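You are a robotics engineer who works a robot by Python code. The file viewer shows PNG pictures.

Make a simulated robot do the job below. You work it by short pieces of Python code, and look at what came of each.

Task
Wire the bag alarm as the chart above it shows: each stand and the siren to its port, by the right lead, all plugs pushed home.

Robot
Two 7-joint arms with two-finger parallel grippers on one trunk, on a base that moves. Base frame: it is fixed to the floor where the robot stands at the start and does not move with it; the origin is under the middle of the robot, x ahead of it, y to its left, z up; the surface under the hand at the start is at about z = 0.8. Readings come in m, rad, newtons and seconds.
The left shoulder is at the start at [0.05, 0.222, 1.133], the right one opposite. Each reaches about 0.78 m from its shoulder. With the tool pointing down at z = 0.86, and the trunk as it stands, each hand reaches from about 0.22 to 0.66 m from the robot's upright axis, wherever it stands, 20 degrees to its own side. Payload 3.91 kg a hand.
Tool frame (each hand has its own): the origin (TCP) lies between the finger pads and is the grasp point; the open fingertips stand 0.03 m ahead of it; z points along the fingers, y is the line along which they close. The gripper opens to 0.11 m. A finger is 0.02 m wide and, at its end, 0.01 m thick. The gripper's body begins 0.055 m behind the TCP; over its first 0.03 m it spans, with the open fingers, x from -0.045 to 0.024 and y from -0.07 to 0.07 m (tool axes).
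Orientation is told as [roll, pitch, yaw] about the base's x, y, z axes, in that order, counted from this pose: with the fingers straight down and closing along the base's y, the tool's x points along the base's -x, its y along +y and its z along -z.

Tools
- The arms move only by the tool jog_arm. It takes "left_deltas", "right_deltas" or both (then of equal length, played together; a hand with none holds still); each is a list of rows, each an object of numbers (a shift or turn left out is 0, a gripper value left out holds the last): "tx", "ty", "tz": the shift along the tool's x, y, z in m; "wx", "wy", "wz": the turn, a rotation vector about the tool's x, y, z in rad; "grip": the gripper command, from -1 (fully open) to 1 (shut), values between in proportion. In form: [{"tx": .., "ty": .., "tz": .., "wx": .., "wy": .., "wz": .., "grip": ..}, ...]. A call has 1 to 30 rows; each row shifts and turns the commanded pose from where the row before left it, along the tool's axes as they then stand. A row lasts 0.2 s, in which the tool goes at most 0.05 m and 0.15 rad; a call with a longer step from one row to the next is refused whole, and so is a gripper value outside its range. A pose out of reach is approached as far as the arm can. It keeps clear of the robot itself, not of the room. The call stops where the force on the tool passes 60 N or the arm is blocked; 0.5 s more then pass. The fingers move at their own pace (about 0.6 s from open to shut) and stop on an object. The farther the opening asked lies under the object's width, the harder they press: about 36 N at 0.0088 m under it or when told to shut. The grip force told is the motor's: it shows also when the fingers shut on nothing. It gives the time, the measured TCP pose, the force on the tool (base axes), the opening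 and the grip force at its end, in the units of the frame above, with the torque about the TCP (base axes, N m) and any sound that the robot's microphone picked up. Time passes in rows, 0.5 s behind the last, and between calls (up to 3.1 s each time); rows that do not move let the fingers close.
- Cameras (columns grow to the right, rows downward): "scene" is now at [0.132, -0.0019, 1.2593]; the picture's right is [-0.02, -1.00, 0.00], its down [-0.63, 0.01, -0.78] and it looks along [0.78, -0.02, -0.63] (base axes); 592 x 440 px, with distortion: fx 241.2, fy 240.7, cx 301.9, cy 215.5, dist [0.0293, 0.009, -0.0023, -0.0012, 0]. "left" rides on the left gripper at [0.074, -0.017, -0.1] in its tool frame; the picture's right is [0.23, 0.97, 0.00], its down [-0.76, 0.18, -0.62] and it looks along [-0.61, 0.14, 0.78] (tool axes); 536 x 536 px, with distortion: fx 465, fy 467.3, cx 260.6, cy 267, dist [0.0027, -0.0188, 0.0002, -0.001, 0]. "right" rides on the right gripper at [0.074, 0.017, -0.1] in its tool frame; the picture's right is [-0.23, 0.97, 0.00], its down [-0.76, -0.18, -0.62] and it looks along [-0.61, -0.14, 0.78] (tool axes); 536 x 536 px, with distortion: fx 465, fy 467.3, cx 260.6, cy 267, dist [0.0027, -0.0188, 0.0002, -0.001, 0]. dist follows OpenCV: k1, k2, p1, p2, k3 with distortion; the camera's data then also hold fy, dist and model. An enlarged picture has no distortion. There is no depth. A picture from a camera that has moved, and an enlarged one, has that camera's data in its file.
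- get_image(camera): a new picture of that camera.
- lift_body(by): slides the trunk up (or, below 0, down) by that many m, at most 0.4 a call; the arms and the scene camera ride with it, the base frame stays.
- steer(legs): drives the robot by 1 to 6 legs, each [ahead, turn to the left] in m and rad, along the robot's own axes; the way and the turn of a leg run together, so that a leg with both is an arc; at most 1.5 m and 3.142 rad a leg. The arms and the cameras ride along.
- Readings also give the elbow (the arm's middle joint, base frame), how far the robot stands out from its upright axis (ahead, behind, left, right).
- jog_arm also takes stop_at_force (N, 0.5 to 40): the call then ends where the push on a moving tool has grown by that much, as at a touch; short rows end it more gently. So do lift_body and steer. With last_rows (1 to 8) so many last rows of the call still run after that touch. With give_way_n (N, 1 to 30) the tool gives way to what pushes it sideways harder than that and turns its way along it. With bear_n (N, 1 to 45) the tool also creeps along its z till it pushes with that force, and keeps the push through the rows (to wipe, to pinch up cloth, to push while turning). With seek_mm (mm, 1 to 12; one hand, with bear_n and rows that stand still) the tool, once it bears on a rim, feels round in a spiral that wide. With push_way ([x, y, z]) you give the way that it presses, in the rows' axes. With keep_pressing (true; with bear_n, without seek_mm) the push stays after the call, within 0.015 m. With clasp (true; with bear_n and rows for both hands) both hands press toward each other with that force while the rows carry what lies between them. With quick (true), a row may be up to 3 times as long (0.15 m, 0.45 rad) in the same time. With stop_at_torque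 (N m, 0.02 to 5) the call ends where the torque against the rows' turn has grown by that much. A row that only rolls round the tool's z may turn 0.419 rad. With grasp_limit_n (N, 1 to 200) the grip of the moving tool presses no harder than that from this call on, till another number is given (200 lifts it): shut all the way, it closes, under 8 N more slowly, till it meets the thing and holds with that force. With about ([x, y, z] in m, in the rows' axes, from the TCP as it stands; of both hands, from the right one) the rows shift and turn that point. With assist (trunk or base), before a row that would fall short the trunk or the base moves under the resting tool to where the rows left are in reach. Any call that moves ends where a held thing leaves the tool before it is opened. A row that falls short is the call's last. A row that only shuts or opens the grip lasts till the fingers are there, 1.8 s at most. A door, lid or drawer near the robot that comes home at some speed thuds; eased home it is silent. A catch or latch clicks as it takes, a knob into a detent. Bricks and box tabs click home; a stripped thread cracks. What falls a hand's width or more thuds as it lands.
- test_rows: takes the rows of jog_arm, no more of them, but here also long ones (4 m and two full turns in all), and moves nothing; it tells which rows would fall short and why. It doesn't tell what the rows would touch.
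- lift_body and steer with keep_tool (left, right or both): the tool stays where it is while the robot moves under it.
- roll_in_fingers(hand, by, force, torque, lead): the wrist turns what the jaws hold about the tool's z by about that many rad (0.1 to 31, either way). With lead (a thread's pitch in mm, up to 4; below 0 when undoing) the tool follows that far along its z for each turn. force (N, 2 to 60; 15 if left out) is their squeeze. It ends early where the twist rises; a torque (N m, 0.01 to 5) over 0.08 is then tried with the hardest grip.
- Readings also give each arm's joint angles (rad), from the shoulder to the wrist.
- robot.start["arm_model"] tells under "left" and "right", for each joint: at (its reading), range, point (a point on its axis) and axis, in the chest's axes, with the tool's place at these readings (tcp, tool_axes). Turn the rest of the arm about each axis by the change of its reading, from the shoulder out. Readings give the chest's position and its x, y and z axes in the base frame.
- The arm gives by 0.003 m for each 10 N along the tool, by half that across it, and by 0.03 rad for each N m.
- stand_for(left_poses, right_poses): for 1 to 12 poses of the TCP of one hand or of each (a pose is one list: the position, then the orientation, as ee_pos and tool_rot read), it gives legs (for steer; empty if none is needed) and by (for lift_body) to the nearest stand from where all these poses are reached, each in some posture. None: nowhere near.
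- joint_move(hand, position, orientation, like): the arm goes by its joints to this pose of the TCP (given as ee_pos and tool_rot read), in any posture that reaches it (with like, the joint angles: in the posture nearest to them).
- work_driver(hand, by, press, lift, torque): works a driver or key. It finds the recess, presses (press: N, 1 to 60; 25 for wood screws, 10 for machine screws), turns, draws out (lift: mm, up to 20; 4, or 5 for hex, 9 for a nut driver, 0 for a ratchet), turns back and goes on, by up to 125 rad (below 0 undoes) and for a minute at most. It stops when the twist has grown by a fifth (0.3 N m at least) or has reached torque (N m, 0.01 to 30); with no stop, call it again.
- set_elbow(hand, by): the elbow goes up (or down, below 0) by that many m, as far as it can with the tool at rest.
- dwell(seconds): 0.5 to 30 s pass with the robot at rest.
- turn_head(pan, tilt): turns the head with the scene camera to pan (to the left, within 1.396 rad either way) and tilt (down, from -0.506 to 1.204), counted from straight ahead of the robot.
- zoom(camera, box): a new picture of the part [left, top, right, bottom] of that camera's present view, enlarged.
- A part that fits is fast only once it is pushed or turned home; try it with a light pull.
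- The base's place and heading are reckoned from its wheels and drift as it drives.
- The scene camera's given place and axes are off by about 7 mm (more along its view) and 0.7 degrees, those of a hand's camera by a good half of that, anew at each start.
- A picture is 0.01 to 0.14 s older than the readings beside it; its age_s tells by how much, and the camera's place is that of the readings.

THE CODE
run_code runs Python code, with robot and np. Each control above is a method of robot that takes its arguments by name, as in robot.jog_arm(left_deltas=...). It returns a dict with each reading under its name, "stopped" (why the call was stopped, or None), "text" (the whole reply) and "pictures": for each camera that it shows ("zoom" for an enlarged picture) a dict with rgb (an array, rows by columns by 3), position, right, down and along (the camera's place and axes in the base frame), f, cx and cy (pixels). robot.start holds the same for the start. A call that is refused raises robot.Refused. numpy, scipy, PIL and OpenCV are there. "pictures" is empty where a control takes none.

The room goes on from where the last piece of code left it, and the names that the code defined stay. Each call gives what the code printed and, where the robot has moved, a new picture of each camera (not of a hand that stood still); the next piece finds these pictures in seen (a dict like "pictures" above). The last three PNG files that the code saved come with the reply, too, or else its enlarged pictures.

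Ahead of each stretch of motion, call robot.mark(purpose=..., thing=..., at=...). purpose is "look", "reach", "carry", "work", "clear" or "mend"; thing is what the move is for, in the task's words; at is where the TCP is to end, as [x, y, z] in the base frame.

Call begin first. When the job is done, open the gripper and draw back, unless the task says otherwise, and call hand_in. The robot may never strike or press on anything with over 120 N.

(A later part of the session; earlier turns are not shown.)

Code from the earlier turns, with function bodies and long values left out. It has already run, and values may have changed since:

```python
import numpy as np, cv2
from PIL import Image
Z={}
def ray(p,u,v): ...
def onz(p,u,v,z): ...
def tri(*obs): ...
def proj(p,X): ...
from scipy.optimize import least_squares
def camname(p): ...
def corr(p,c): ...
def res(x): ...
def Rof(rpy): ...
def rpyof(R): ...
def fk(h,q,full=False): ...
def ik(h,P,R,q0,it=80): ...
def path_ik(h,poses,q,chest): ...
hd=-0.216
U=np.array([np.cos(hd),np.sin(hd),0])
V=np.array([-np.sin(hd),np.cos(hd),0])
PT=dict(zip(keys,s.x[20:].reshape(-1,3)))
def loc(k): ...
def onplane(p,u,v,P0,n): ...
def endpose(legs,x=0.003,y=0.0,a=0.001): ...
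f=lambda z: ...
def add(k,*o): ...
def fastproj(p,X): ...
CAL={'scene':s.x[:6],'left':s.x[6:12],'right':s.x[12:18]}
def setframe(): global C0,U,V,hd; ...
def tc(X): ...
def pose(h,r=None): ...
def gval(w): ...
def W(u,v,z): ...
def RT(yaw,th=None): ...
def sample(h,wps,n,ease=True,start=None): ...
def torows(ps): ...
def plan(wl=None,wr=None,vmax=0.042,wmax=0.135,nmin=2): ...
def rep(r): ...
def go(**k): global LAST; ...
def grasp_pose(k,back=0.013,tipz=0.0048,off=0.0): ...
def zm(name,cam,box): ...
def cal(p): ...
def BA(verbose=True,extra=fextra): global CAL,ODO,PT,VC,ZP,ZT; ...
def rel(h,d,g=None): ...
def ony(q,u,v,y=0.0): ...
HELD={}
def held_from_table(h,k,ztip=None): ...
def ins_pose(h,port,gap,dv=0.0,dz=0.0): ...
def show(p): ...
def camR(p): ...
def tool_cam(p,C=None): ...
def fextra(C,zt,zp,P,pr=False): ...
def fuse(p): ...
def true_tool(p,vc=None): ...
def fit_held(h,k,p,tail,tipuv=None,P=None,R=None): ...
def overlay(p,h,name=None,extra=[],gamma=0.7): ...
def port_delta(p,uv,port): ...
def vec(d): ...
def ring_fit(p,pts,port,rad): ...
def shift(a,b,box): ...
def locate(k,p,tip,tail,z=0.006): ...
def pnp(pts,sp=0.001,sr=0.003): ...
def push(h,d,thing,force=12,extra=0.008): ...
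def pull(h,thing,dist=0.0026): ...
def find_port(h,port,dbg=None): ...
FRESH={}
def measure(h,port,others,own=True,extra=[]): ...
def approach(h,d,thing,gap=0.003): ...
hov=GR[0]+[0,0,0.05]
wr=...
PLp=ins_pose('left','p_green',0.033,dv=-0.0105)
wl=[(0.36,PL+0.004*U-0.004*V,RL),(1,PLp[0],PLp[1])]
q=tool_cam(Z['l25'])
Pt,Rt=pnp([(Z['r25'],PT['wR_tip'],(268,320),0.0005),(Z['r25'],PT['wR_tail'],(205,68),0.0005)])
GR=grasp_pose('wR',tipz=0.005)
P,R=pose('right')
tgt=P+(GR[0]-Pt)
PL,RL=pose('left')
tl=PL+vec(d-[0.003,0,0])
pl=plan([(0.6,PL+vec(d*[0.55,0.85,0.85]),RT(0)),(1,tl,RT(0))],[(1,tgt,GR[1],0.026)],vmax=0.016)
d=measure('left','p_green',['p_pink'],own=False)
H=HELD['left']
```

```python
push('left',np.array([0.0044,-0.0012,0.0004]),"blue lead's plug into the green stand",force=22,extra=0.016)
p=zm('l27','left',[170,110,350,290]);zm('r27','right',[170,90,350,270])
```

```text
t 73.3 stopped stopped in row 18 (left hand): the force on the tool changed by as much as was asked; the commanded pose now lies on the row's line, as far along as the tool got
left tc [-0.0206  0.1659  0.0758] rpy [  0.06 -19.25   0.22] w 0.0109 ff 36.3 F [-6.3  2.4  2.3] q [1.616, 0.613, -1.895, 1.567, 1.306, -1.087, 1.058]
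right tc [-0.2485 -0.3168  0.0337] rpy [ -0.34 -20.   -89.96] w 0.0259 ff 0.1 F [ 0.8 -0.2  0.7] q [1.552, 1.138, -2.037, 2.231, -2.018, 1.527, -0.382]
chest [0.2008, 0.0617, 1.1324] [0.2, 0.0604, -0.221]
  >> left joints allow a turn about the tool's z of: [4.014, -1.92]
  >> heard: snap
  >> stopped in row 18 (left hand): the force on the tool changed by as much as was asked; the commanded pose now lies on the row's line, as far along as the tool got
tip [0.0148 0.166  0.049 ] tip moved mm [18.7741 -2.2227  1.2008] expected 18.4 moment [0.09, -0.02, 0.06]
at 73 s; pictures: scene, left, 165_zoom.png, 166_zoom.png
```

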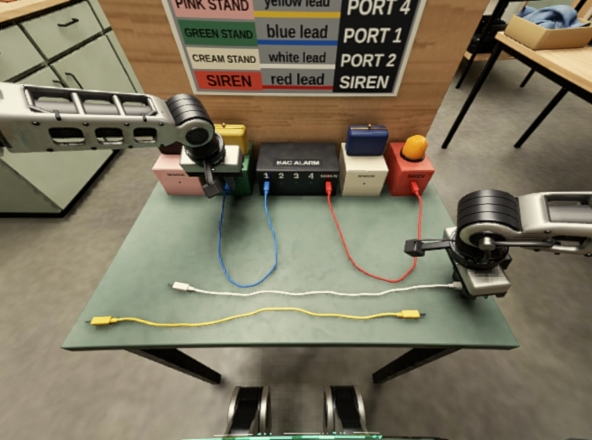

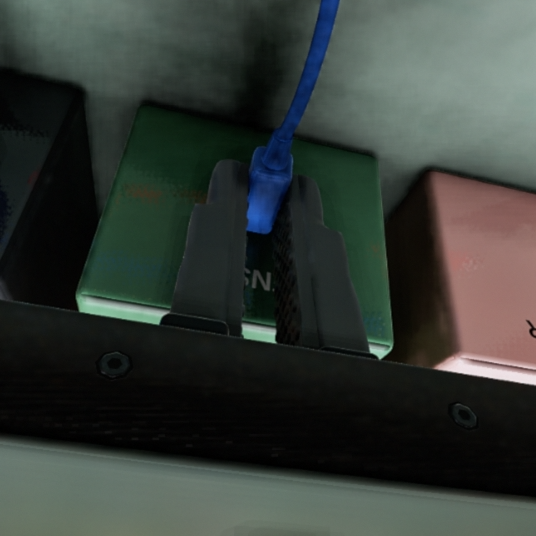

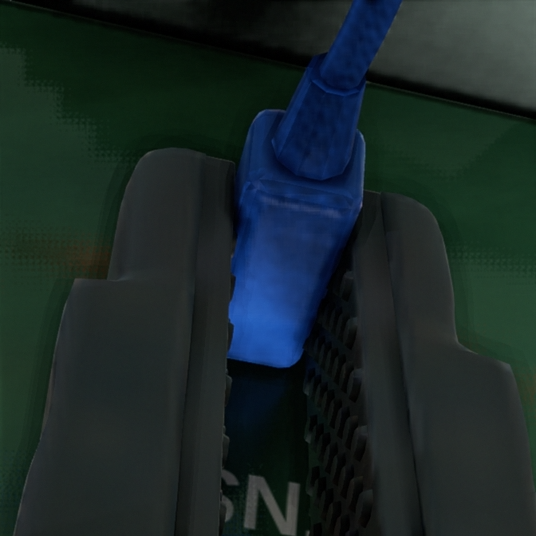

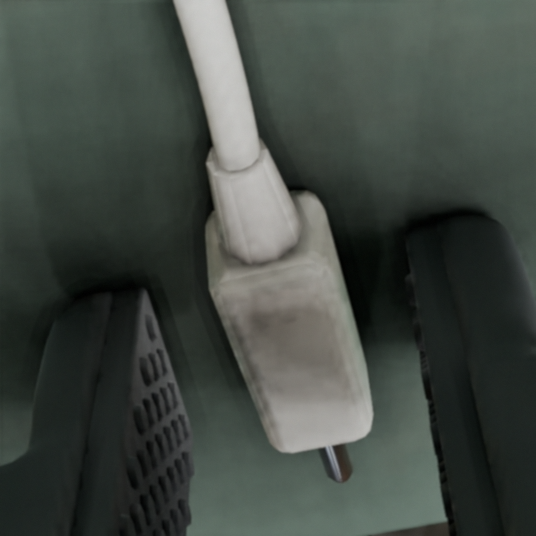

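```python
PtR,RtR=pnp([(Z['r27'],PT['wR_tip'],(339,477),0.0005),(Z['r27'],PT['wR_tail'],(237,157),0.0005)])
H=HELD['left'];P,R=pose('left');t0=tc(P+R@H['tip'])
robot.mark(purpose="work", thing="light pull on the blue plug in the green stand", at=(P-0.001*U).tolist())
r=go(left_deltas=[rel('left',-U*0.0038/3)]*3+[{}]*3,right_deltas=[dict(grip=gval(0.015))]+[dict(grip=1.0)]*5)
P,R=pose('left');print('tip',tc(P+R@H['tip']),(tc(P+R@H['tip'])-t0)*1000)
zm('r28','right',[170,90,350,270]);zm('s28','scene',[150,250,250,325])
```

```text
right pnp tool [-0.2479 -0.315   0.033 ] read [-0.2485 -0.3168  0.0337] rpy [ -0.3216 -19.9737 -90.037 ] res [ 0.5  0.1 -0.4 -0.9  0.9  1.1 -1.1  0.   0.1 -0. ]
t 74.6 stopped None
left tc [-0.0209  0.166   0.0754] rpy [  0.06 -19.94  -0.18] w 0.0109 ff 35.8 F [ 4.5  2.  -0.7] q [1.616, 0.62, -1.897, 1.583, 1.285, -1.082, 1.068]
right tc [-0.2483 -0.3166  0.0336] rpy [ -0.34 -20.17 -90.02] w 0.0106 ff 35.9 F [0.1 0.4 0.3] q [1.552, 1.14, -2.037, 2.232, -2.019, 1.527, -0.38]
chest [0.202, 0.0618, 1.1311] [0.1998, 0.0605, -0.221]
  >> left joints allow a turn about the tool's z of: [4.014, -1.92]
  >> right joints allow a turn about the tool's z of: [3.491, -2.618]
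tip [0.0149 0.1659 0.049 ] [ 0.0789 -0.0996  0.0275]
at 75 s; pictures: scene, right, 169_zoom.png, 170_zoom.png
```

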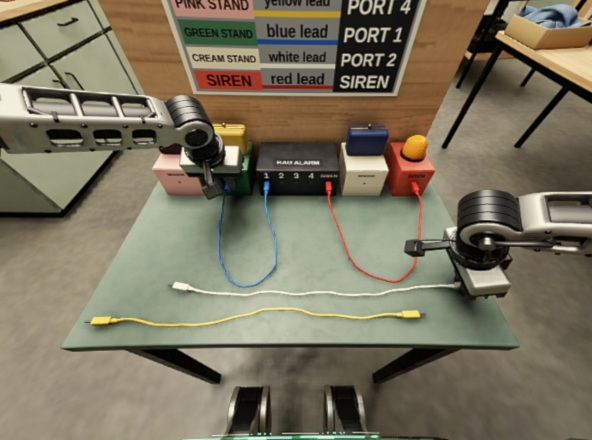

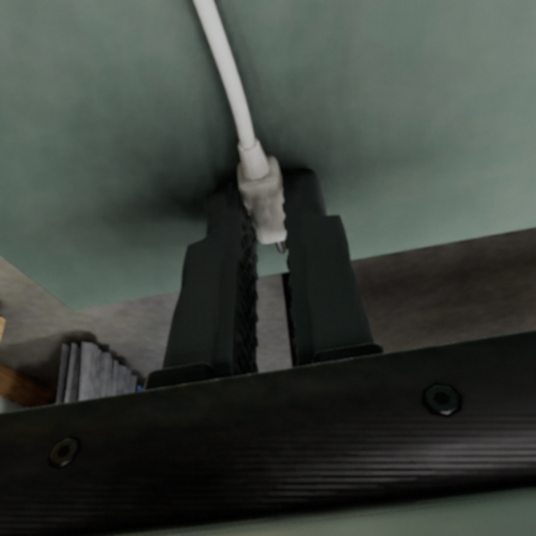

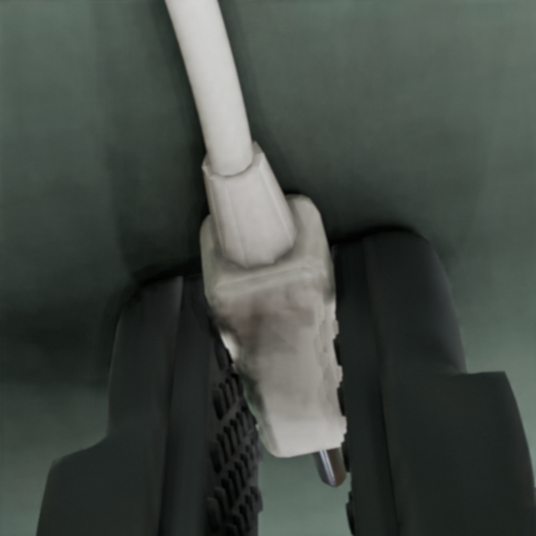

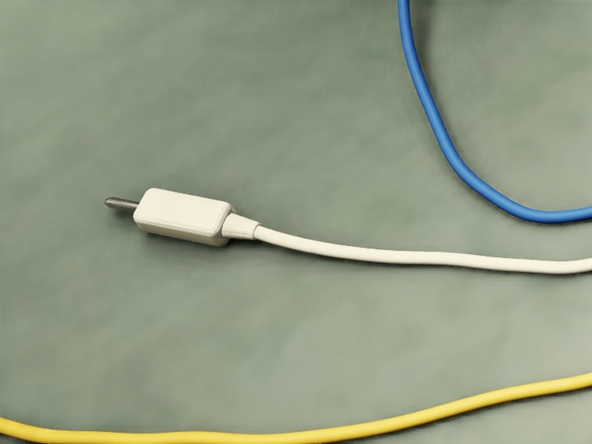

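```python
fit_held('right','wR',Z['r28'],(230,161),(334,482),P=PtR,R=RtR)
a,b=locate('wL',Z['s28'],(105,202),(257,231))
PT['wL_tip'],PT['wL_tail']=a,b
GL=grasp_pose('wL');P,R=pose('left')
robot.mark(purpose="clear", thing="blue plug in the green stand", at=(P+[0,0,0.035]-0.018*U).tolist())
LAST=robot.jog_arm(left_deltas=[dict(grip=gval(0.028)),dict(grip=gval(0.028))]);P,R=pose('left')
hov=GL[0]+[0,0,0.05]
wl=[(0.2,P-0.02*U+[0,0,0.032],RT(np.radians(5))),(0.62,W(-0.15,0.19,0.11),RT(np.radians(46))),(1,hov,GL[1],0.03)]
pl=plan(wl,None,vmax=0.045,wmax=0.148);print(len(pl['left_deltas']),robot.test_rows(**pl)['text'])
robot.mark(purpose="reach", thing="white lead's left plug", at=GL[0].tolist())
r=go(**pl)
zm('l29','left',[150,0,400,250])
```

```text
right prior [-0.0247  0.0006  0.0377] fit [-0.0252 -0.0003  0.037 ] [ 0.2  0.1  0.1 -0.5 -0.5 -0.6 -0.7]
wL tip [-0.2457  0.2485  0.006 ] tail [-0.2556  0.1956  0.006 ] len 0.05380690204323764 | map [-0.2499  0.2472  0.0059] [-0.2496  0.1936  0.006 ] yaw 79.4439156150444
18 every row is in reach
t 79.9 stopped None
left tc [-0.2528  0.2139  0.0835] rpy [  0.11 -19.6   79.35] w 0.0293 ff 0.0 F [-0.4 -0.1 -0.3] q [1.639, 0.827, -1.932, 2.325, 1.307, -1.646, 2.897]
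right tc [-0.2485 -0.3167  0.0336] rpy [ -0.4  -20.11 -89.96] w 0.0106 ff 36.4 F [-0.2  0.1 -0.1] q [1.555, 1.141, -2.035, 2.234, -2.016, 1.531, -0.382]
chest [0.2013, 0.0621, 1.13] [0.1998, 0.0605, -0.221]
  >> left joints allow a turn about the tool's z of: [5.934, -0.175]
at 80 s; pictures: scene, left, 175_zoom.png
```

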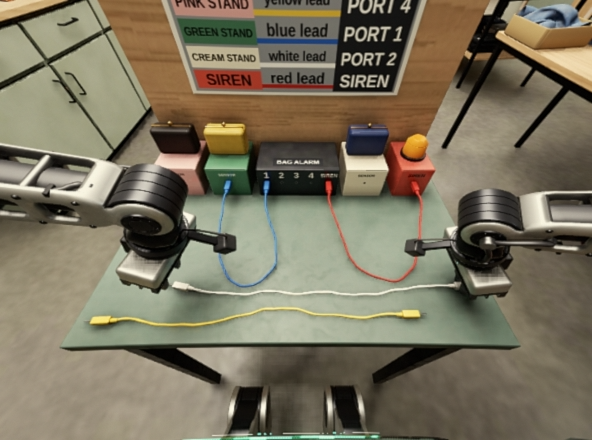

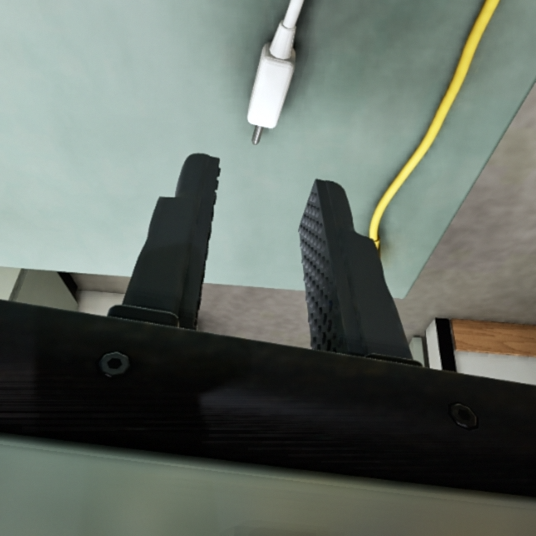

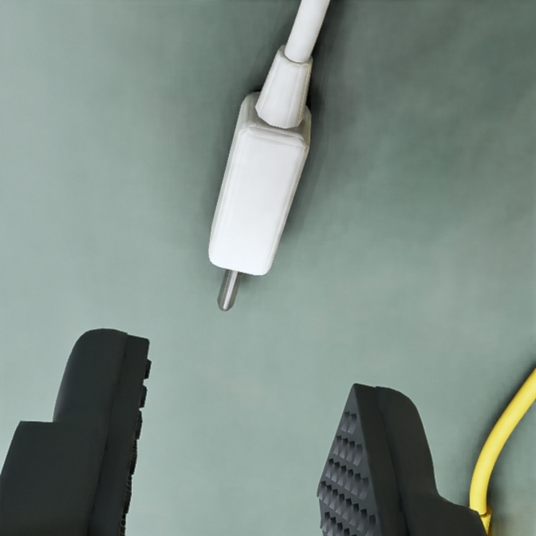

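```python
Pt,Rt=pnp([(Z['l29'],PT['wL_tip'],(224.5,308),0.0006),(Z['l29'],PT['wL_tail'],(296,55),0.0006)])
P,R=pose('left');tgt=P+(GL[0]-Pt);print(tc(GL[0]),tc(tgt))
pl=plan([(1,tgt,GL[1],0.026)],None,vmax=0.018)
robot.mark(purpose="reach", thing="white lead's left plug", at=GL[0].tolist())
r=go(**pl)
zm('l30','left',[170,90,350,270])
```

```text
left pnp tool [-0.253   0.2143  0.0833] read [-0.2528  0.2139  0.0835] rpy [  0.1037 -19.5875  79.3235] res [ 0.2  0.3 -0.1 -0.4 -0.3 -0.4 -0.1  0.   0.1 -0. ]
[-0.2526  0.2119  0.033 ] [-0.2524  0.2114  0.0331]
t 81.2 stopped None
left tc [-0.2528  0.211   0.0334] rpy [ -0.17 -20.4   79.35] w 0.0258 ff 0.0 F [1.  0.6 2.1] q [1.511, 0.773, -1.998, 2.257, 1.152, -1.59, 2.939]
right tc [-0.2485 -0.3167  0.0336] rpy [ -0.4  -20.11 -89.96] w 0.0106 ff 36.3 F [-0.1 -0.  -1. ] q [1.555, 1.141, -2.035, 2.234, -2.016, 1.531, -0.382]
chest [0.2013, 0.062, 1.1301] [0.1998, 0.0605, -0.221]
  >> left joints allow a turn about the tool's z of: [6.109, -0.175]
at 81 s; pictures: scene, left, 178_zoom.png
```

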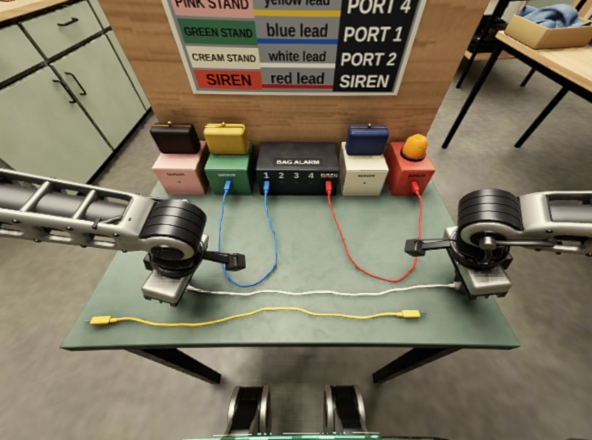

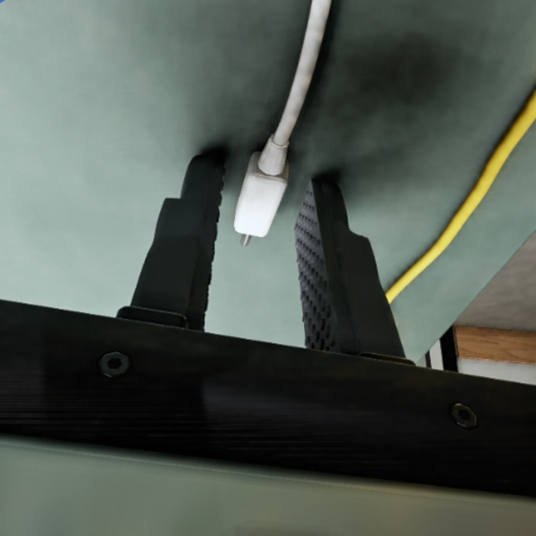

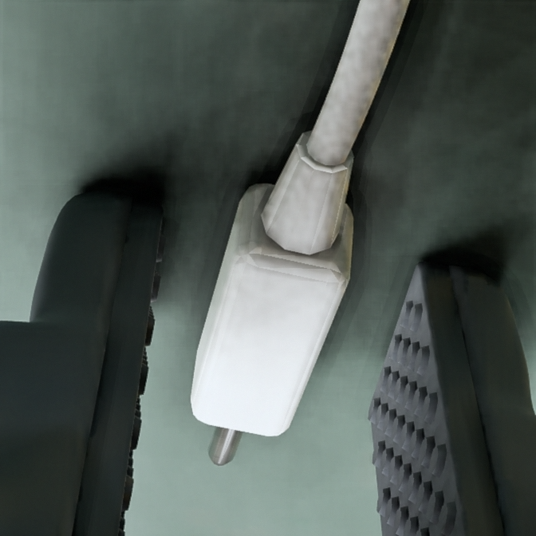

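```python
Pt,Rt=pnp([(Z['l30'],PT['wL_tip'],(220,460),0.0006),(Z['l30'],PT['wL_tail'],(326,151),0.0006)])
r=go(left_deltas=[dict(grip=gval(0.015)),dict(grip=1.0),dict(grip=1.0)])
zm('l31','left',[170,90,350,270])
```

```text
left pnp tool [-0.2533  0.2105  0.033 ] read [-0.2528  0.211   0.0334] rpy [ -0.1632 -20.3788  79.3443] res [ 0.3  0.  -0.1 -0.3 -0.4 -0.2 -0.3  0.   0.1 -0. ]
t 82.2 stopped None
left tc [-0.253   0.2109  0.0334] rpy [  0.11 -19.94  79.46] w 0.0107 ff 35.6 F [-0.   0.9  0.4] q [1.511, 0.778, -1.995, 2.258, 1.154, -1.585, 2.934]
right tc [-0.2485 -0.3167  0.0336] rpy [ -0.4  -20.11 -89.96] w 0.0106 ff 36.0 F [-0.3  0.  -0.5] q [1.555, 1.141, -2.035, 2.234, -2.016, 1.531, -0.382]
chest [0.2013, 0.0621, 1.13] [0.1998, 0.0605, -0.221]
  >> left joints allow a turn about the tool's z of: [6.109, -0.175]
at 82 s; pictures: scene, left, 181_zoom.png
```

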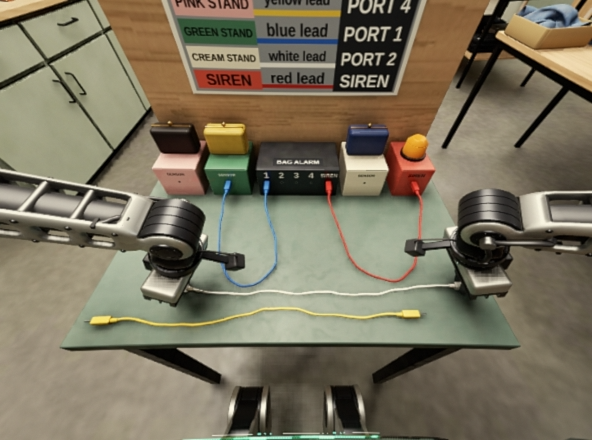

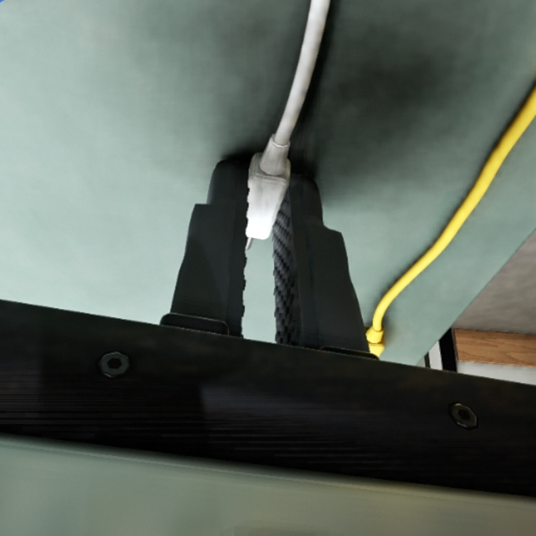

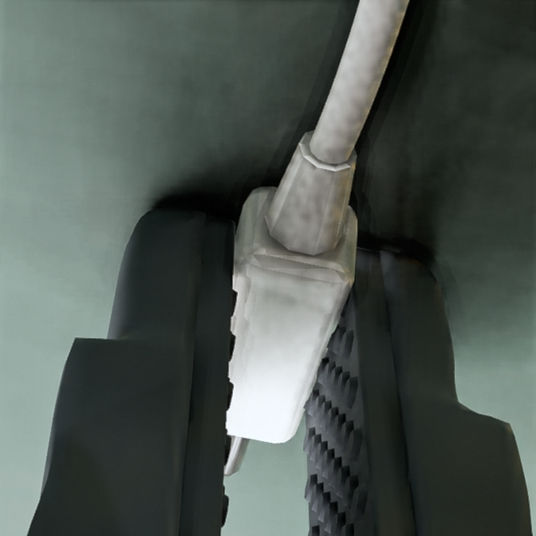

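```python
fit_held('left','wL',Z['l31'],(328,150),P=Pt,R=Rt)
PLp=ins_pose('left','p2',0.033,dv=-0.0105);PRp=ins_pose('right','p_cream',0.033,dv=0.009)
rd=np.radians
wl=[(0.25,W(-0.235,0.185,0.095),RT(rd(62))),(0.58,W(-0.15,0.10,0.135),RT(rd(26))),(0.84,W(-0.088,0.036,0.102),RT(rd(6))),(1,PLp[0],PLp[1])]
wr=[(0.25,W(-0.235,-0.29,0.095),RT(rd(-70))),(0.58,W(-0.15,-0.215,0.135),RT(rd(-30))),(0.84,W(-0.088,-0.167,0.102),RT(rd(-7))),(1,PRp[0],PRp[1])]
pl=plan(wl,wr,vmax=0.04,wmax=0.148);print(len(pl['left_deltas']),robot.test_rows(**pl)['text'])
robot.mark(purpose="carry", thing="white lead's plugs to port 2 and the cream stand", at=PLp[0].tolist())
r=go(**pl)
zm('l32','left',[170,110,400,340]);zm('r32','right',[170,110,400,340])
```

```text
left prior [-0.0269 -0.0002  0.0388] fit [-0.0273 -0.0001  0.0387] [ 0.1 -0.  -0.4 -0.3 -0.1]
20 every row is in reach
t 86.7 stopped None
left tc [-0.0721  0.0258  0.0738] rpy [ -0.29 -20.05   0.17] w 0.0107 ff 36.0 F [0.  1.2 0.1] q [1.592, 0.295, -1.864, 1.625, 1.211, -1.211, 1.435]
right tc [-0.0678 -0.1562  0.072 ] rpy [  0.11 -19.94   0.17] w 0.0106 ff 35.7 F [-0.5  0.7 -0.2] q [1.616, 0.684, -1.901, 1.808, -1.953, 1.138, -1.888]
chest [0.2005, 0.0624, 1.1326] [0.1998, 0.0605, -0.221]
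  >> left joints allow a turn about the tool's z of: [4.538, -2.618]
  >> right joints allow a turn about the tool's z of: [5.585, -1.222]
at 87 s; pictures: scene, right, left, 185_zoom.png, 186_zoom.png
```

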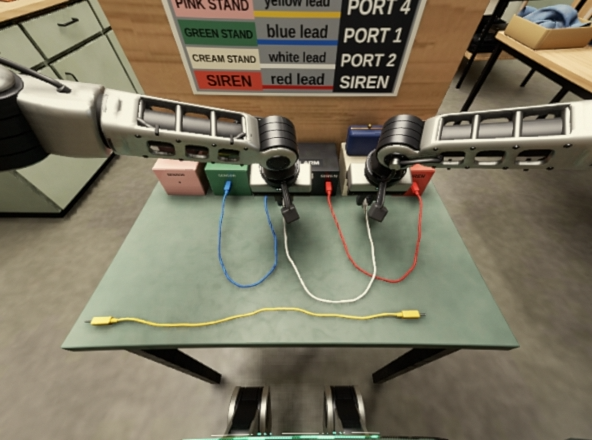

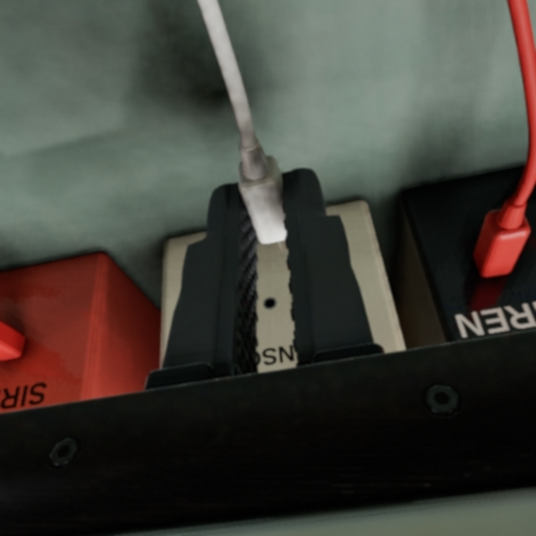

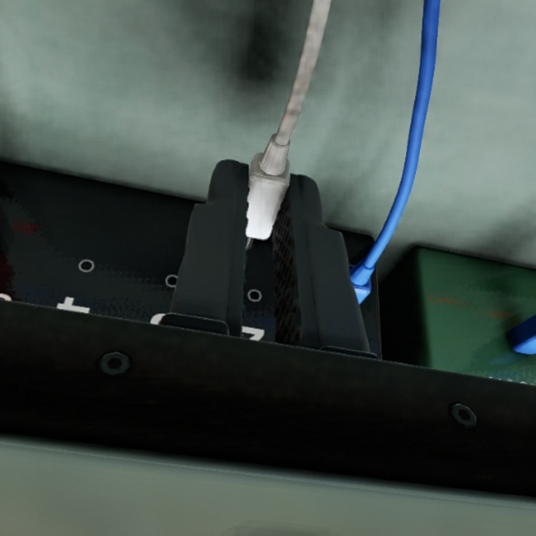

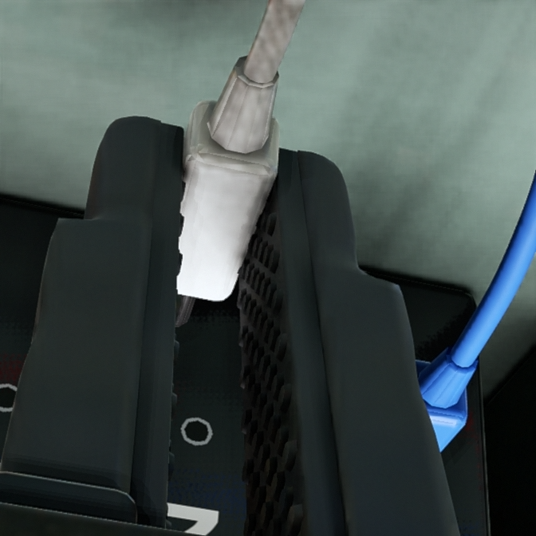

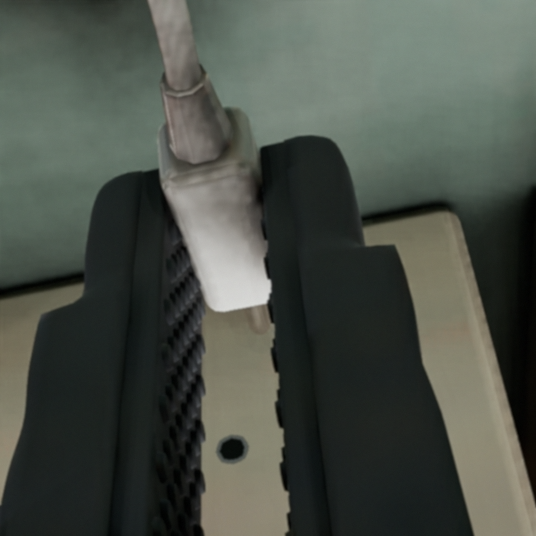

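```python
def pnp(pts,sp=0.001,sr=0.003,bias=np.zeros(3)):
    p0=pts[0][0];h=p0['cam']
    for p,*_ in pts:fuse(p)
    def res(x):
        o=[]
        for p,X,uv,sg in pts:
            q=corr(p,CAL[h]+x);o+=list((fastproj(q,X)-uv)*np.linalg.norm(X-q['position'])/q['f']/sg)
        P,R=true_tool(p0,x);P0,_=true_tool(p0,np.zeros(6))
        return o+list((P-P0-bias)/sp)+list(x[3:]/sr)
    s=least_squares(res,np.zeros(6),x_scale=0.001);P,R=true_tool(p0,s.x)
    print(h,'pnp tool',tc(P),'read',tc(pose(h,p0['st'])[0]),'rpy',np.degrees(rpyof(R)-[0,0,hd]),'res',np.round(s.fun,1));return P,R
def measure(h,port,others,own=True,extra=[],name='rings.png'):
    FRESH[h]=robot.get_image(camera=h)['pictures'][h];dbg=[]
    pts=[find_port(h,port,dbg)+(0.0001,)] if own else []
    pts+=[find_port(h,k,dbg)+(0.0002,) for k in others]+extra
    if dbg:Image.fromarray(np.hstack(dbg)).save(name)
    Pt,Rt=pnp(pts,bias=-0.001*U-[0,0,0.0004]);d=tc(PT[port])-tc(Pt+Rt@HELD[h]['tip']);print('port - tip (u,v,z) mm',d*1000);return d
for h,n in(('left','l32'),('right','r32')):
    q=tool_cam(Z[n]);H=HELD[h];print('tail pred',fastproj(q,H['tip']-H['L']*H['ax']))
dl=measure('left','p2',['p4'],name='rl.png');dr=measure('right','p_cream',[],name='rr.png')
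```

```text
tail pred [256.7779  71.3788]
tail pred [180.2686  80.1675]
left pnp tool [-0.0735  0.0265  0.0736] read [-0.0721  0.0258  0.0738] rpy [ -0.2746 -20.045    0.1287] res [ 0.1 -0.1 -0.1  0.2 -0.1  0.2  0.3 -0.  -0.  -0.2]
port - tip (u,v,z) mm [34.5827 11.0727  1.1281]
right pnp tool [-0.0693 -0.156   0.0725] read [-0.0678 -0.1562  0.072 ] rpy [  0.0787 -19.9334   0.1109] res [ 0.   0.   0.2  0.2  0.1 -0.   0.1 -0. ]
port - tip (u,v,z) mm [ 32.9971 -11.5119   1.4235]
at 87 s; pictures: rl.png, rr.png
```

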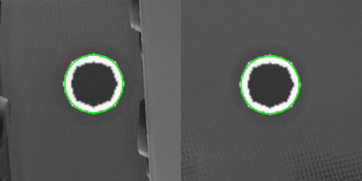

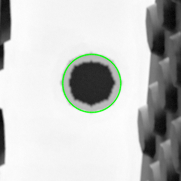

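```python
def appr_wp(h,d,gap=0.003):
    P,R=pose(h);return [(0.6,P+vec(d*[0.55,0.85,0.85]),RT(0)),(1,P+vec(d-[gap,0,0]),RT(0))]
wl=appr_wp('left',dl);wr=appr_wp('right',dr);pl=plan(wl,wr,vmax=0.011)
robot.mark(purpose="carry", thing="white lead's plugs to port 2 and the cream stand", at=wr[-1][1].tolist())
r=go(**pl)
p=zm('r33','right',[235,205,325,295]);d=measure('right','p_cream',[],own=False,extra=[(p,PT['p_cream'],fastproj(cal(p),PT['p_cream']),1.0)])
H=HELD['right'];overlay(p,'right',extra=[(H['tip']+d[0]*H['ax'],0.0029)])
```

```text
t 87.8 stopped None
left tc [-0.0404  0.0377  0.0762] rpy [  0.4  -20.    -0.12] w 0.0107 ff 36.3 F [ 0.7  1.6 -0.7] q [1.581, 0.29, -1.847, 1.501, 1.248, -1.196, 1.311]
right tc [-0.0374 -0.1689  0.0743] rpy [  0.11 -19.82   0.05] w 0.0106 ff 36.1 F [ 0.1 -0.4  0.3] q [1.607, 0.667, -1.885, 1.676, -1.899, 1.11, -2.009]
chest [0.2006, 0.0624, 1.1326] [0.1998, 0.0605, -0.221]
  >> left joints allow a turn about the tool's z of: [4.363, -1.745]
  >> right joints allow a turn about the tool's z of: [5.585, -1.047]
right pnp tool [-0.0386 -0.1684  0.0741] read [-0.0374 -0.1689  0.0743] rpy [  0.1692 -19.8657  -0.0382] res [ 0.  0.  0.  0.  0. -0.  0.  0.]
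port - tip (u,v,z) mm [ 2.3165  0.8975 -0.1097]
at 88 s; pictures: scene, right, left, right_ov.png
```

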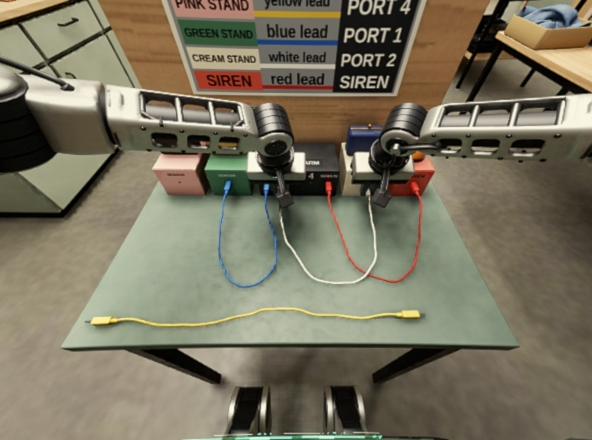

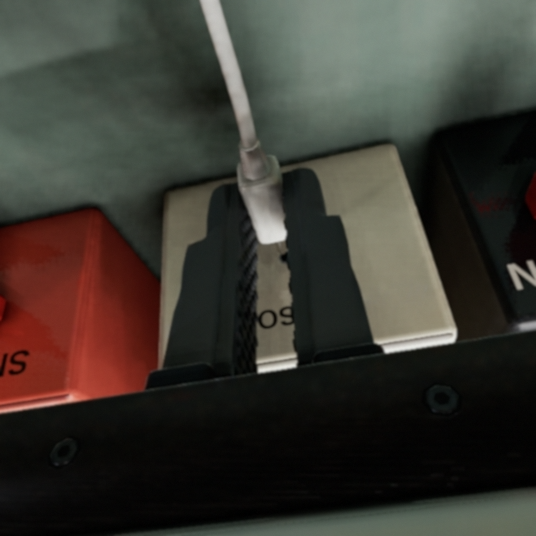

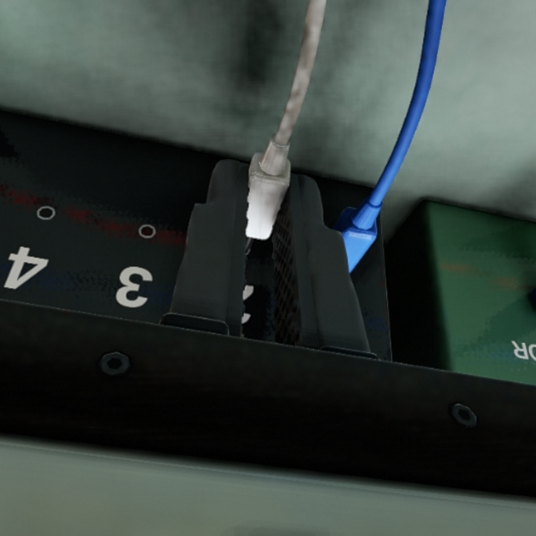

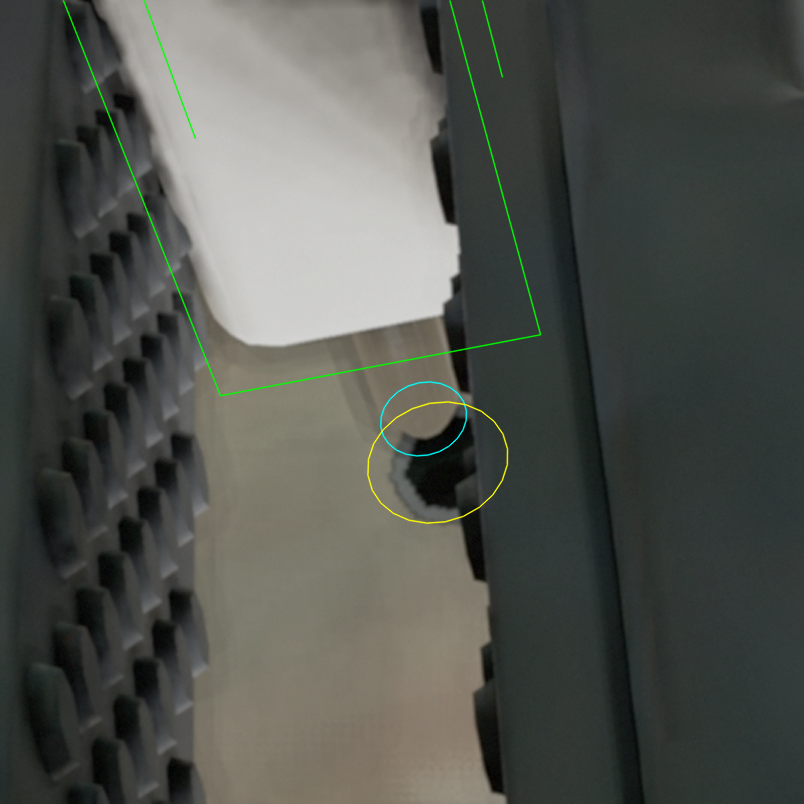

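```python
push('right',np.array([0.0025,0.0010,0.0]),"white lead's plug into the cream stand",force=22,extra=0.016)
d=measure('left','p2',['p3','p4'],own=False)
p=zm('l34','left',[205,200,295,290]);H=HELD['left'];overlay(p,'left',extra=[(H['tip']+d[0]*H['ax'],0.0029)],gamma=0.55)
```

```text
t 91.8 stopped stopped in row 17 (right hand): the force on the tool changed by as much as was asked; the commanded pose now lies on the row's line, as far along as the tool got
left tc [-0.0417  0.0363  0.0757] rpy [  0.4  -20.17  -0.06] w 0.0107 ff 36.5 F [-0.5 -0.  -1.1] q [1.581, 0.29, -1.848, 1.503, 1.246, -1.196, 1.314]
right tc [-0.0218 -0.1689  0.0757] rpy [ -0.29 -19.31  -0.18] w 0.0106 ff 35.9 F [-6.  -1.8  3.8] q [1.599, 0.623, -1.871, 1.583, -1.862, 1.115, -2.059]
chest [0.2011, 0.0618, 1.1323] [0.2, 0.0604, -0.221]
  >> right joints allow a turn about the tool's z of: [5.236, -0.873]
  >> heard: snap
  >> stopped in row 17 (right hand): the force on the tool changed by as much as was asked; the commanded pose now lies on the row's line, as far along as the tool got
tip [ 0.0142 -0.1695  0.0491] tip moved mm [15.3801 -0.4758  1.0772] expected 16.5 moment [-0.06, 0.04, -0.05]
left pnp tool [-0.0427  0.0374  0.076 ] read [-0.0417  0.0363  0.0757] rpy [  0.3154 -20.1373  -0.0951] res [ 0.5  0.  -0.4  0.  -0.2  0.6  0.2  0.  -0.  -0. ]
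port - tip (u,v,z) mm [ 3.7615 -0.0119 -1.3119]
at 92 s; pictures: scene, right, rings.png, left_ov.png
```

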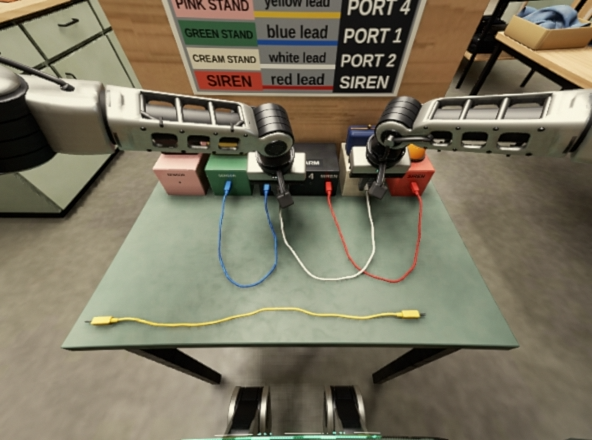

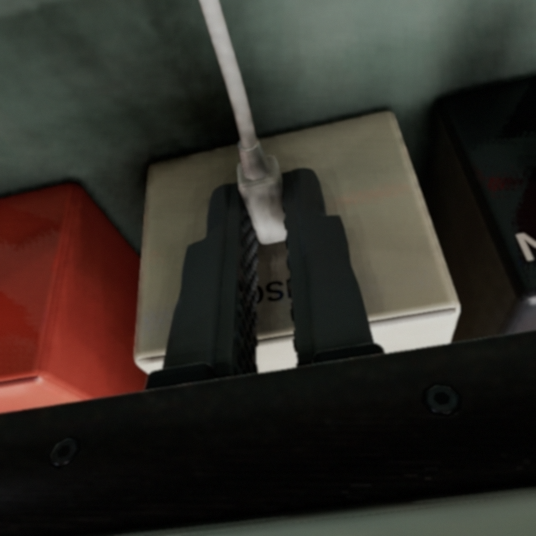

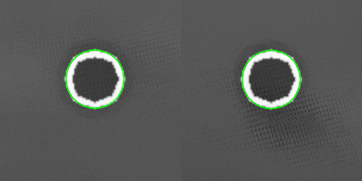

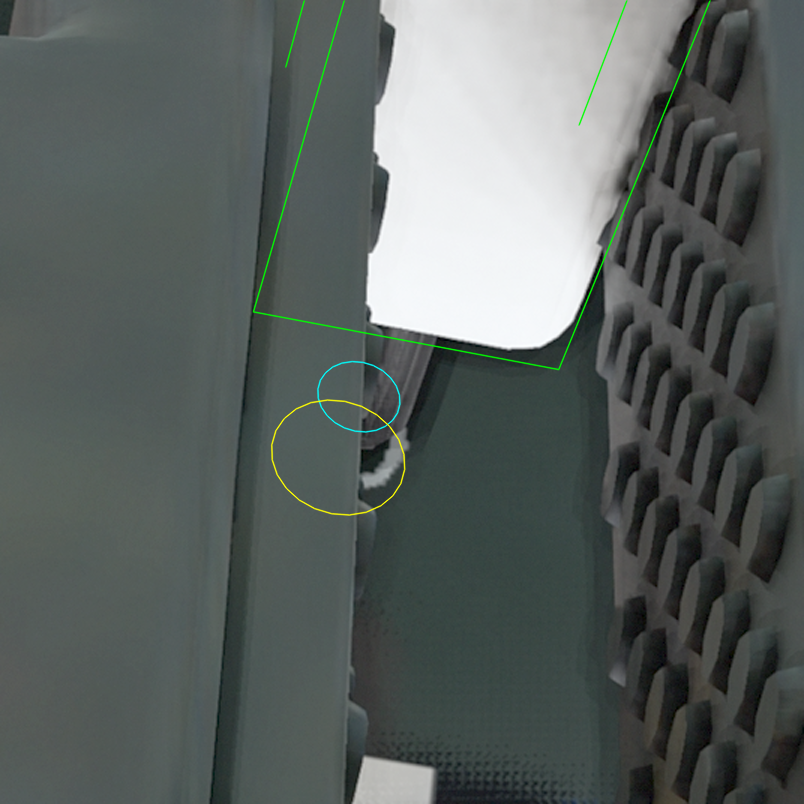

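```python
push('left',np.array([0.0037,-0.0001,-0.0021]),"white lead's plug into port 2",force=22,extra=0.016)
p=zm('l35','left',[170,110,350,290]);zm('r35','right',[180,110,360,290])
```

```text
t 96.0 stopped stopped in row 18 (left hand): the force on the tool changed by as much as was asked; the commanded pose now lies on the row's line, as far along as the tool got
left tc [-0.0232  0.0361  0.0753] rpy [  0.57 -19.08  -0.18] w 0.0107 ff 35.8 F [-4.6  0.4  1.3] q [1.559, 0.255, -1.824, 1.389, 1.281, -1.197, 1.223]
right tc [-0.0219 -0.1691  0.0755] rpy [ -0.17 -19.71  -0.35] w 0.0106 ff 35.8 F [-4.5 -0.3  0.3] q [1.597, 0.627, -1.869, 1.588, -1.869, 1.108, -2.056]
chest [0.201, 0.0618, 1.1323] [0.2, 0.0604, -0.221]
  >> left joints allow a turn about the tool's z of: [4.189, -2.618]
  >> heard: snap
  >> stopped in row 18 (left hand): the force on the tool changed by as much as was asked; the commanded pose now lies on the row's line, as far along as the tool got
tip [0.0153 0.0362 0.0476] tip moved mm [18.0106 -0.1797 -1.1351] expected 17.7 moment [0.04, 0.09, 0.05]
at 96 s; pictures: scene, left, 204_zoom.png, 205_zoom.png
```

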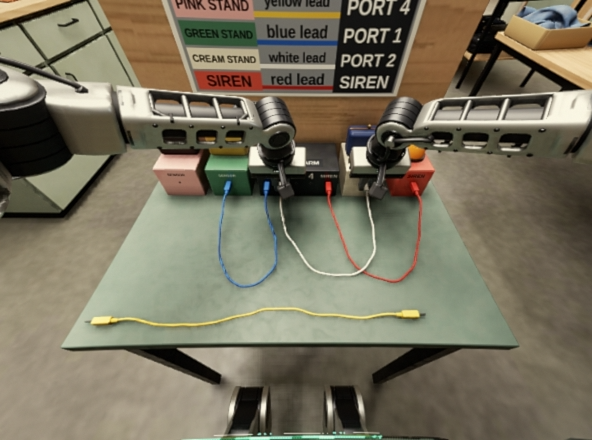

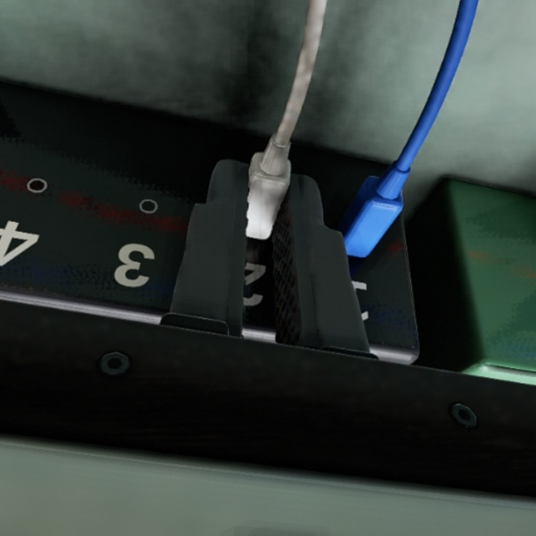

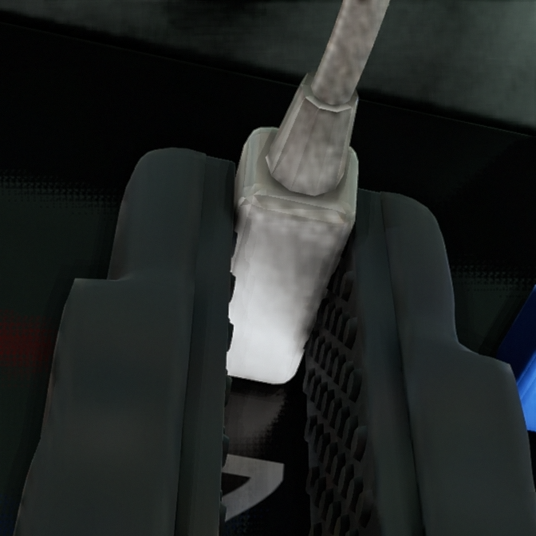

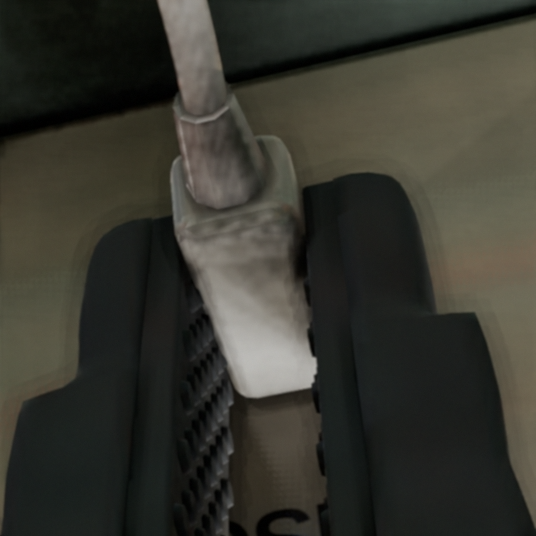

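```python
def pull2(thing,dl=0.0032,dr=0.0032):
    t0={h:tc(pose(h)[0]+pose(h)[1]@HELD[h]['tip']) for h in('left','right')}
    robot.mark(purpose="work", thing=thing, at=(pose('right')[0]-0.001*U).tolist())
    r=go(left_deltas=[rel('left',-U*dl/3)]*3+[{}]*3,right_deltas=[rel('right',-U*dr/3)]*3+[{}]*3)
    for h in t0:print(h,'tip moved mm',(tc(pose(h)[0]+pose(h)[1]@HELD[h]['tip'])-t0[h])*1000)
pull2("light pull on both white plugs",0.0034,0.0032)
zm('s36','scene',[60,280,160,355]);zm('s36b','scene',[360,280,460,355])
```

```text
t 97.2 stopped None
left tc [-0.0233  0.0367  0.0743] rpy [  0.29 -20.17  -0.12] w 0.0107 ff 36.2 F [ 2.5 -0.2  0. ] q [1.56, 0.267, -1.829, 1.417, 1.253, -1.185, 1.251]
right tc [-0.0221 -0.1691  0.0753] rpy [  0.06 -20.23  -0.29] w 0.0106 ff 35.9 F [2.6 0.9 1. ] q [1.597, 0.632, -1.871, 1.602, -1.883, 1.105, -2.042]
chest [0.1999, 0.063, 1.1323] [0.1999, 0.0605, -0.221]
  >> left joints allow a turn about the tool's z of: [4.189, -2.618]
  >> right joints allow a turn about the tool's z of: [5.236, -0.873]
left tip moved mm [ 0.3599  0.5258 -0.2651]
right tip moved mm [0.0424 0.1377 0.1255]
at 97 s; pictures: scene, 208_zoom.png, 209_zoom.png
```

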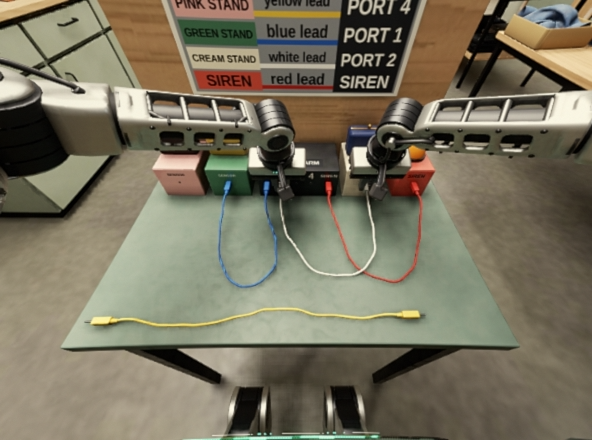

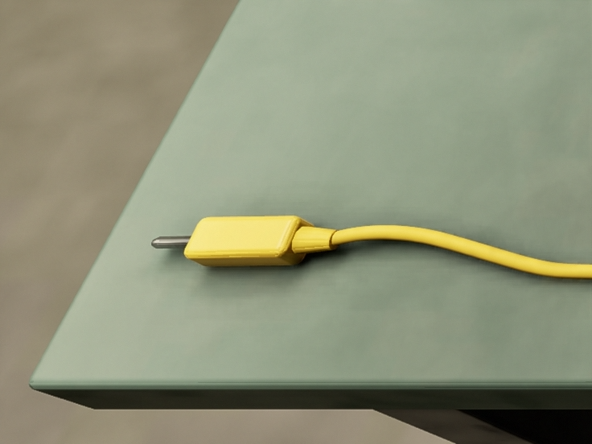

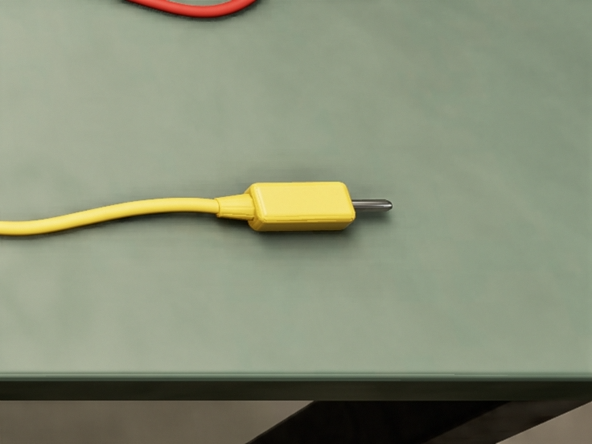

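```python
locate('yL',Z['s36'],(152,243.5),(333,239));locate('yR',Z['s36b'],(392,205),(218,206))
GL=grasp_pose('yL');GR=grasp_pose('yR',tipz=0.005)
def to_yellow(hz=0.05):
    PL,_=pose('left');PR,_=pose('right')
    wl=[(0.17,PL-0.018*U+[0,0,0.034],RT(rd(4))),(0.58,W(-0.16,0.18,0.125),RT(rd(48))),(1,GL[0]+[0,0,hz],GL[1],0.03)]
    wr=[(0.17,PR-0.018*U+[0,0,0.034],RT(rd(-4))),(0.58,W(-0.16,-0.195,0.125),RT(rd(-48))),(1,GR[0]+[0,0,hz],GR[1],0.03)]
    return plan(wl,wr,vmax=0.048,wmax=0.148)
pl=to_yellow();print(len(pl['left_deltas']))
dn=lambda R:[dict(zip(('tx','ty','tz'),map(float,R.T@[0,0,-0.025])))]*2
print(robot.test_rows(left_deltas=pl['left_deltas']+dn(GL[1]),right_deltas=pl['right_deltas']+dn(GR[1]))['text'])
```

```text
yL tip [-0.3118  0.3621  0.006 ] tail [-0.3105  0.3089  0.006 ] len 0.05325706293208886 | map [-0.3115  0.362   0.0059] [-0.3105  0.3085  0.0061] yaw 91.4541435059505
yR tip [-0.3024 -0.2361  0.006 ] tail [-0.3028 -0.1825  0.006 ] len 0.053563201629492456 | map [-0.3026 -0.2364  0.006 ] [-0.3033 -0.1826  0.006 ] yaw -89.61204610207781
20
every row is in reach
at 97 s; pictures: scene
```

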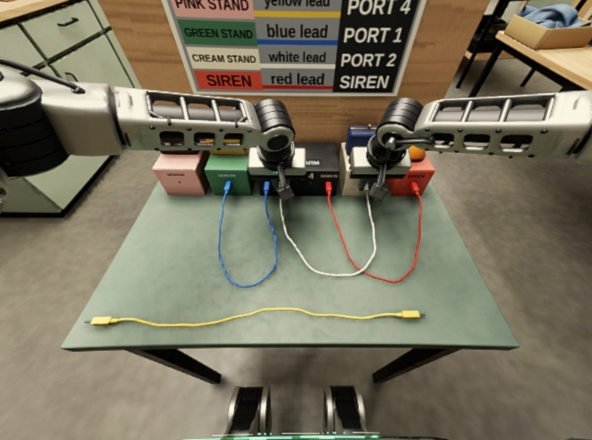

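```python
robot.mark(purpose="clear", thing="white plugs in port 2 and the cream stand", at=(pose('right')[0]+[0,0,0.034]-0.018*U).tolist())
LAST=robot.jog_arm(left_deltas=[dict(grip=gval(0.022))]*2,right_deltas=[dict(grip=gval(0.026))]*2)
pl=to_yellow()
robot.mark(purpose="reach", thing="yellow lead's plugs", at=GR[0].tolist())
r=go(**pl)
zm('l37','left',[150,0,400,250]);zm('r37','right',[150,0,400,250])
```

```text
t 102.7 stopped None
left tc [-0.3114  0.3248  0.0821] rpy [  0.06 -19.88  90.92] w 0.0306 ff 0.0 F [-0.6 -0.  -0.5] q [1.599, 1.377, -1.957, 2.505, 1.148, -1.677, 2.745]
right tc [-0.3015 -0.1976  0.0831] rpy [ -0.29 -20.17 -89.22] w 0.0292 ff 0.1 F [-0.   0.9 -0.2] q [1.553, 0.757, -1.883, 2.435, -1.78, 1.719, 0.129]
chest [0.2013, 0.0627, 1.1331] [0.1998, 0.0605, -0.221]
  >> left joints allow a turn about the tool's z of: [5.76, -0.175]
  >> right joints allow a turn about the tool's z of: [2.967, -3.142]
at 103 s; pictures: scene, right, left, 215_zoom.png, 216_zoom.png
```

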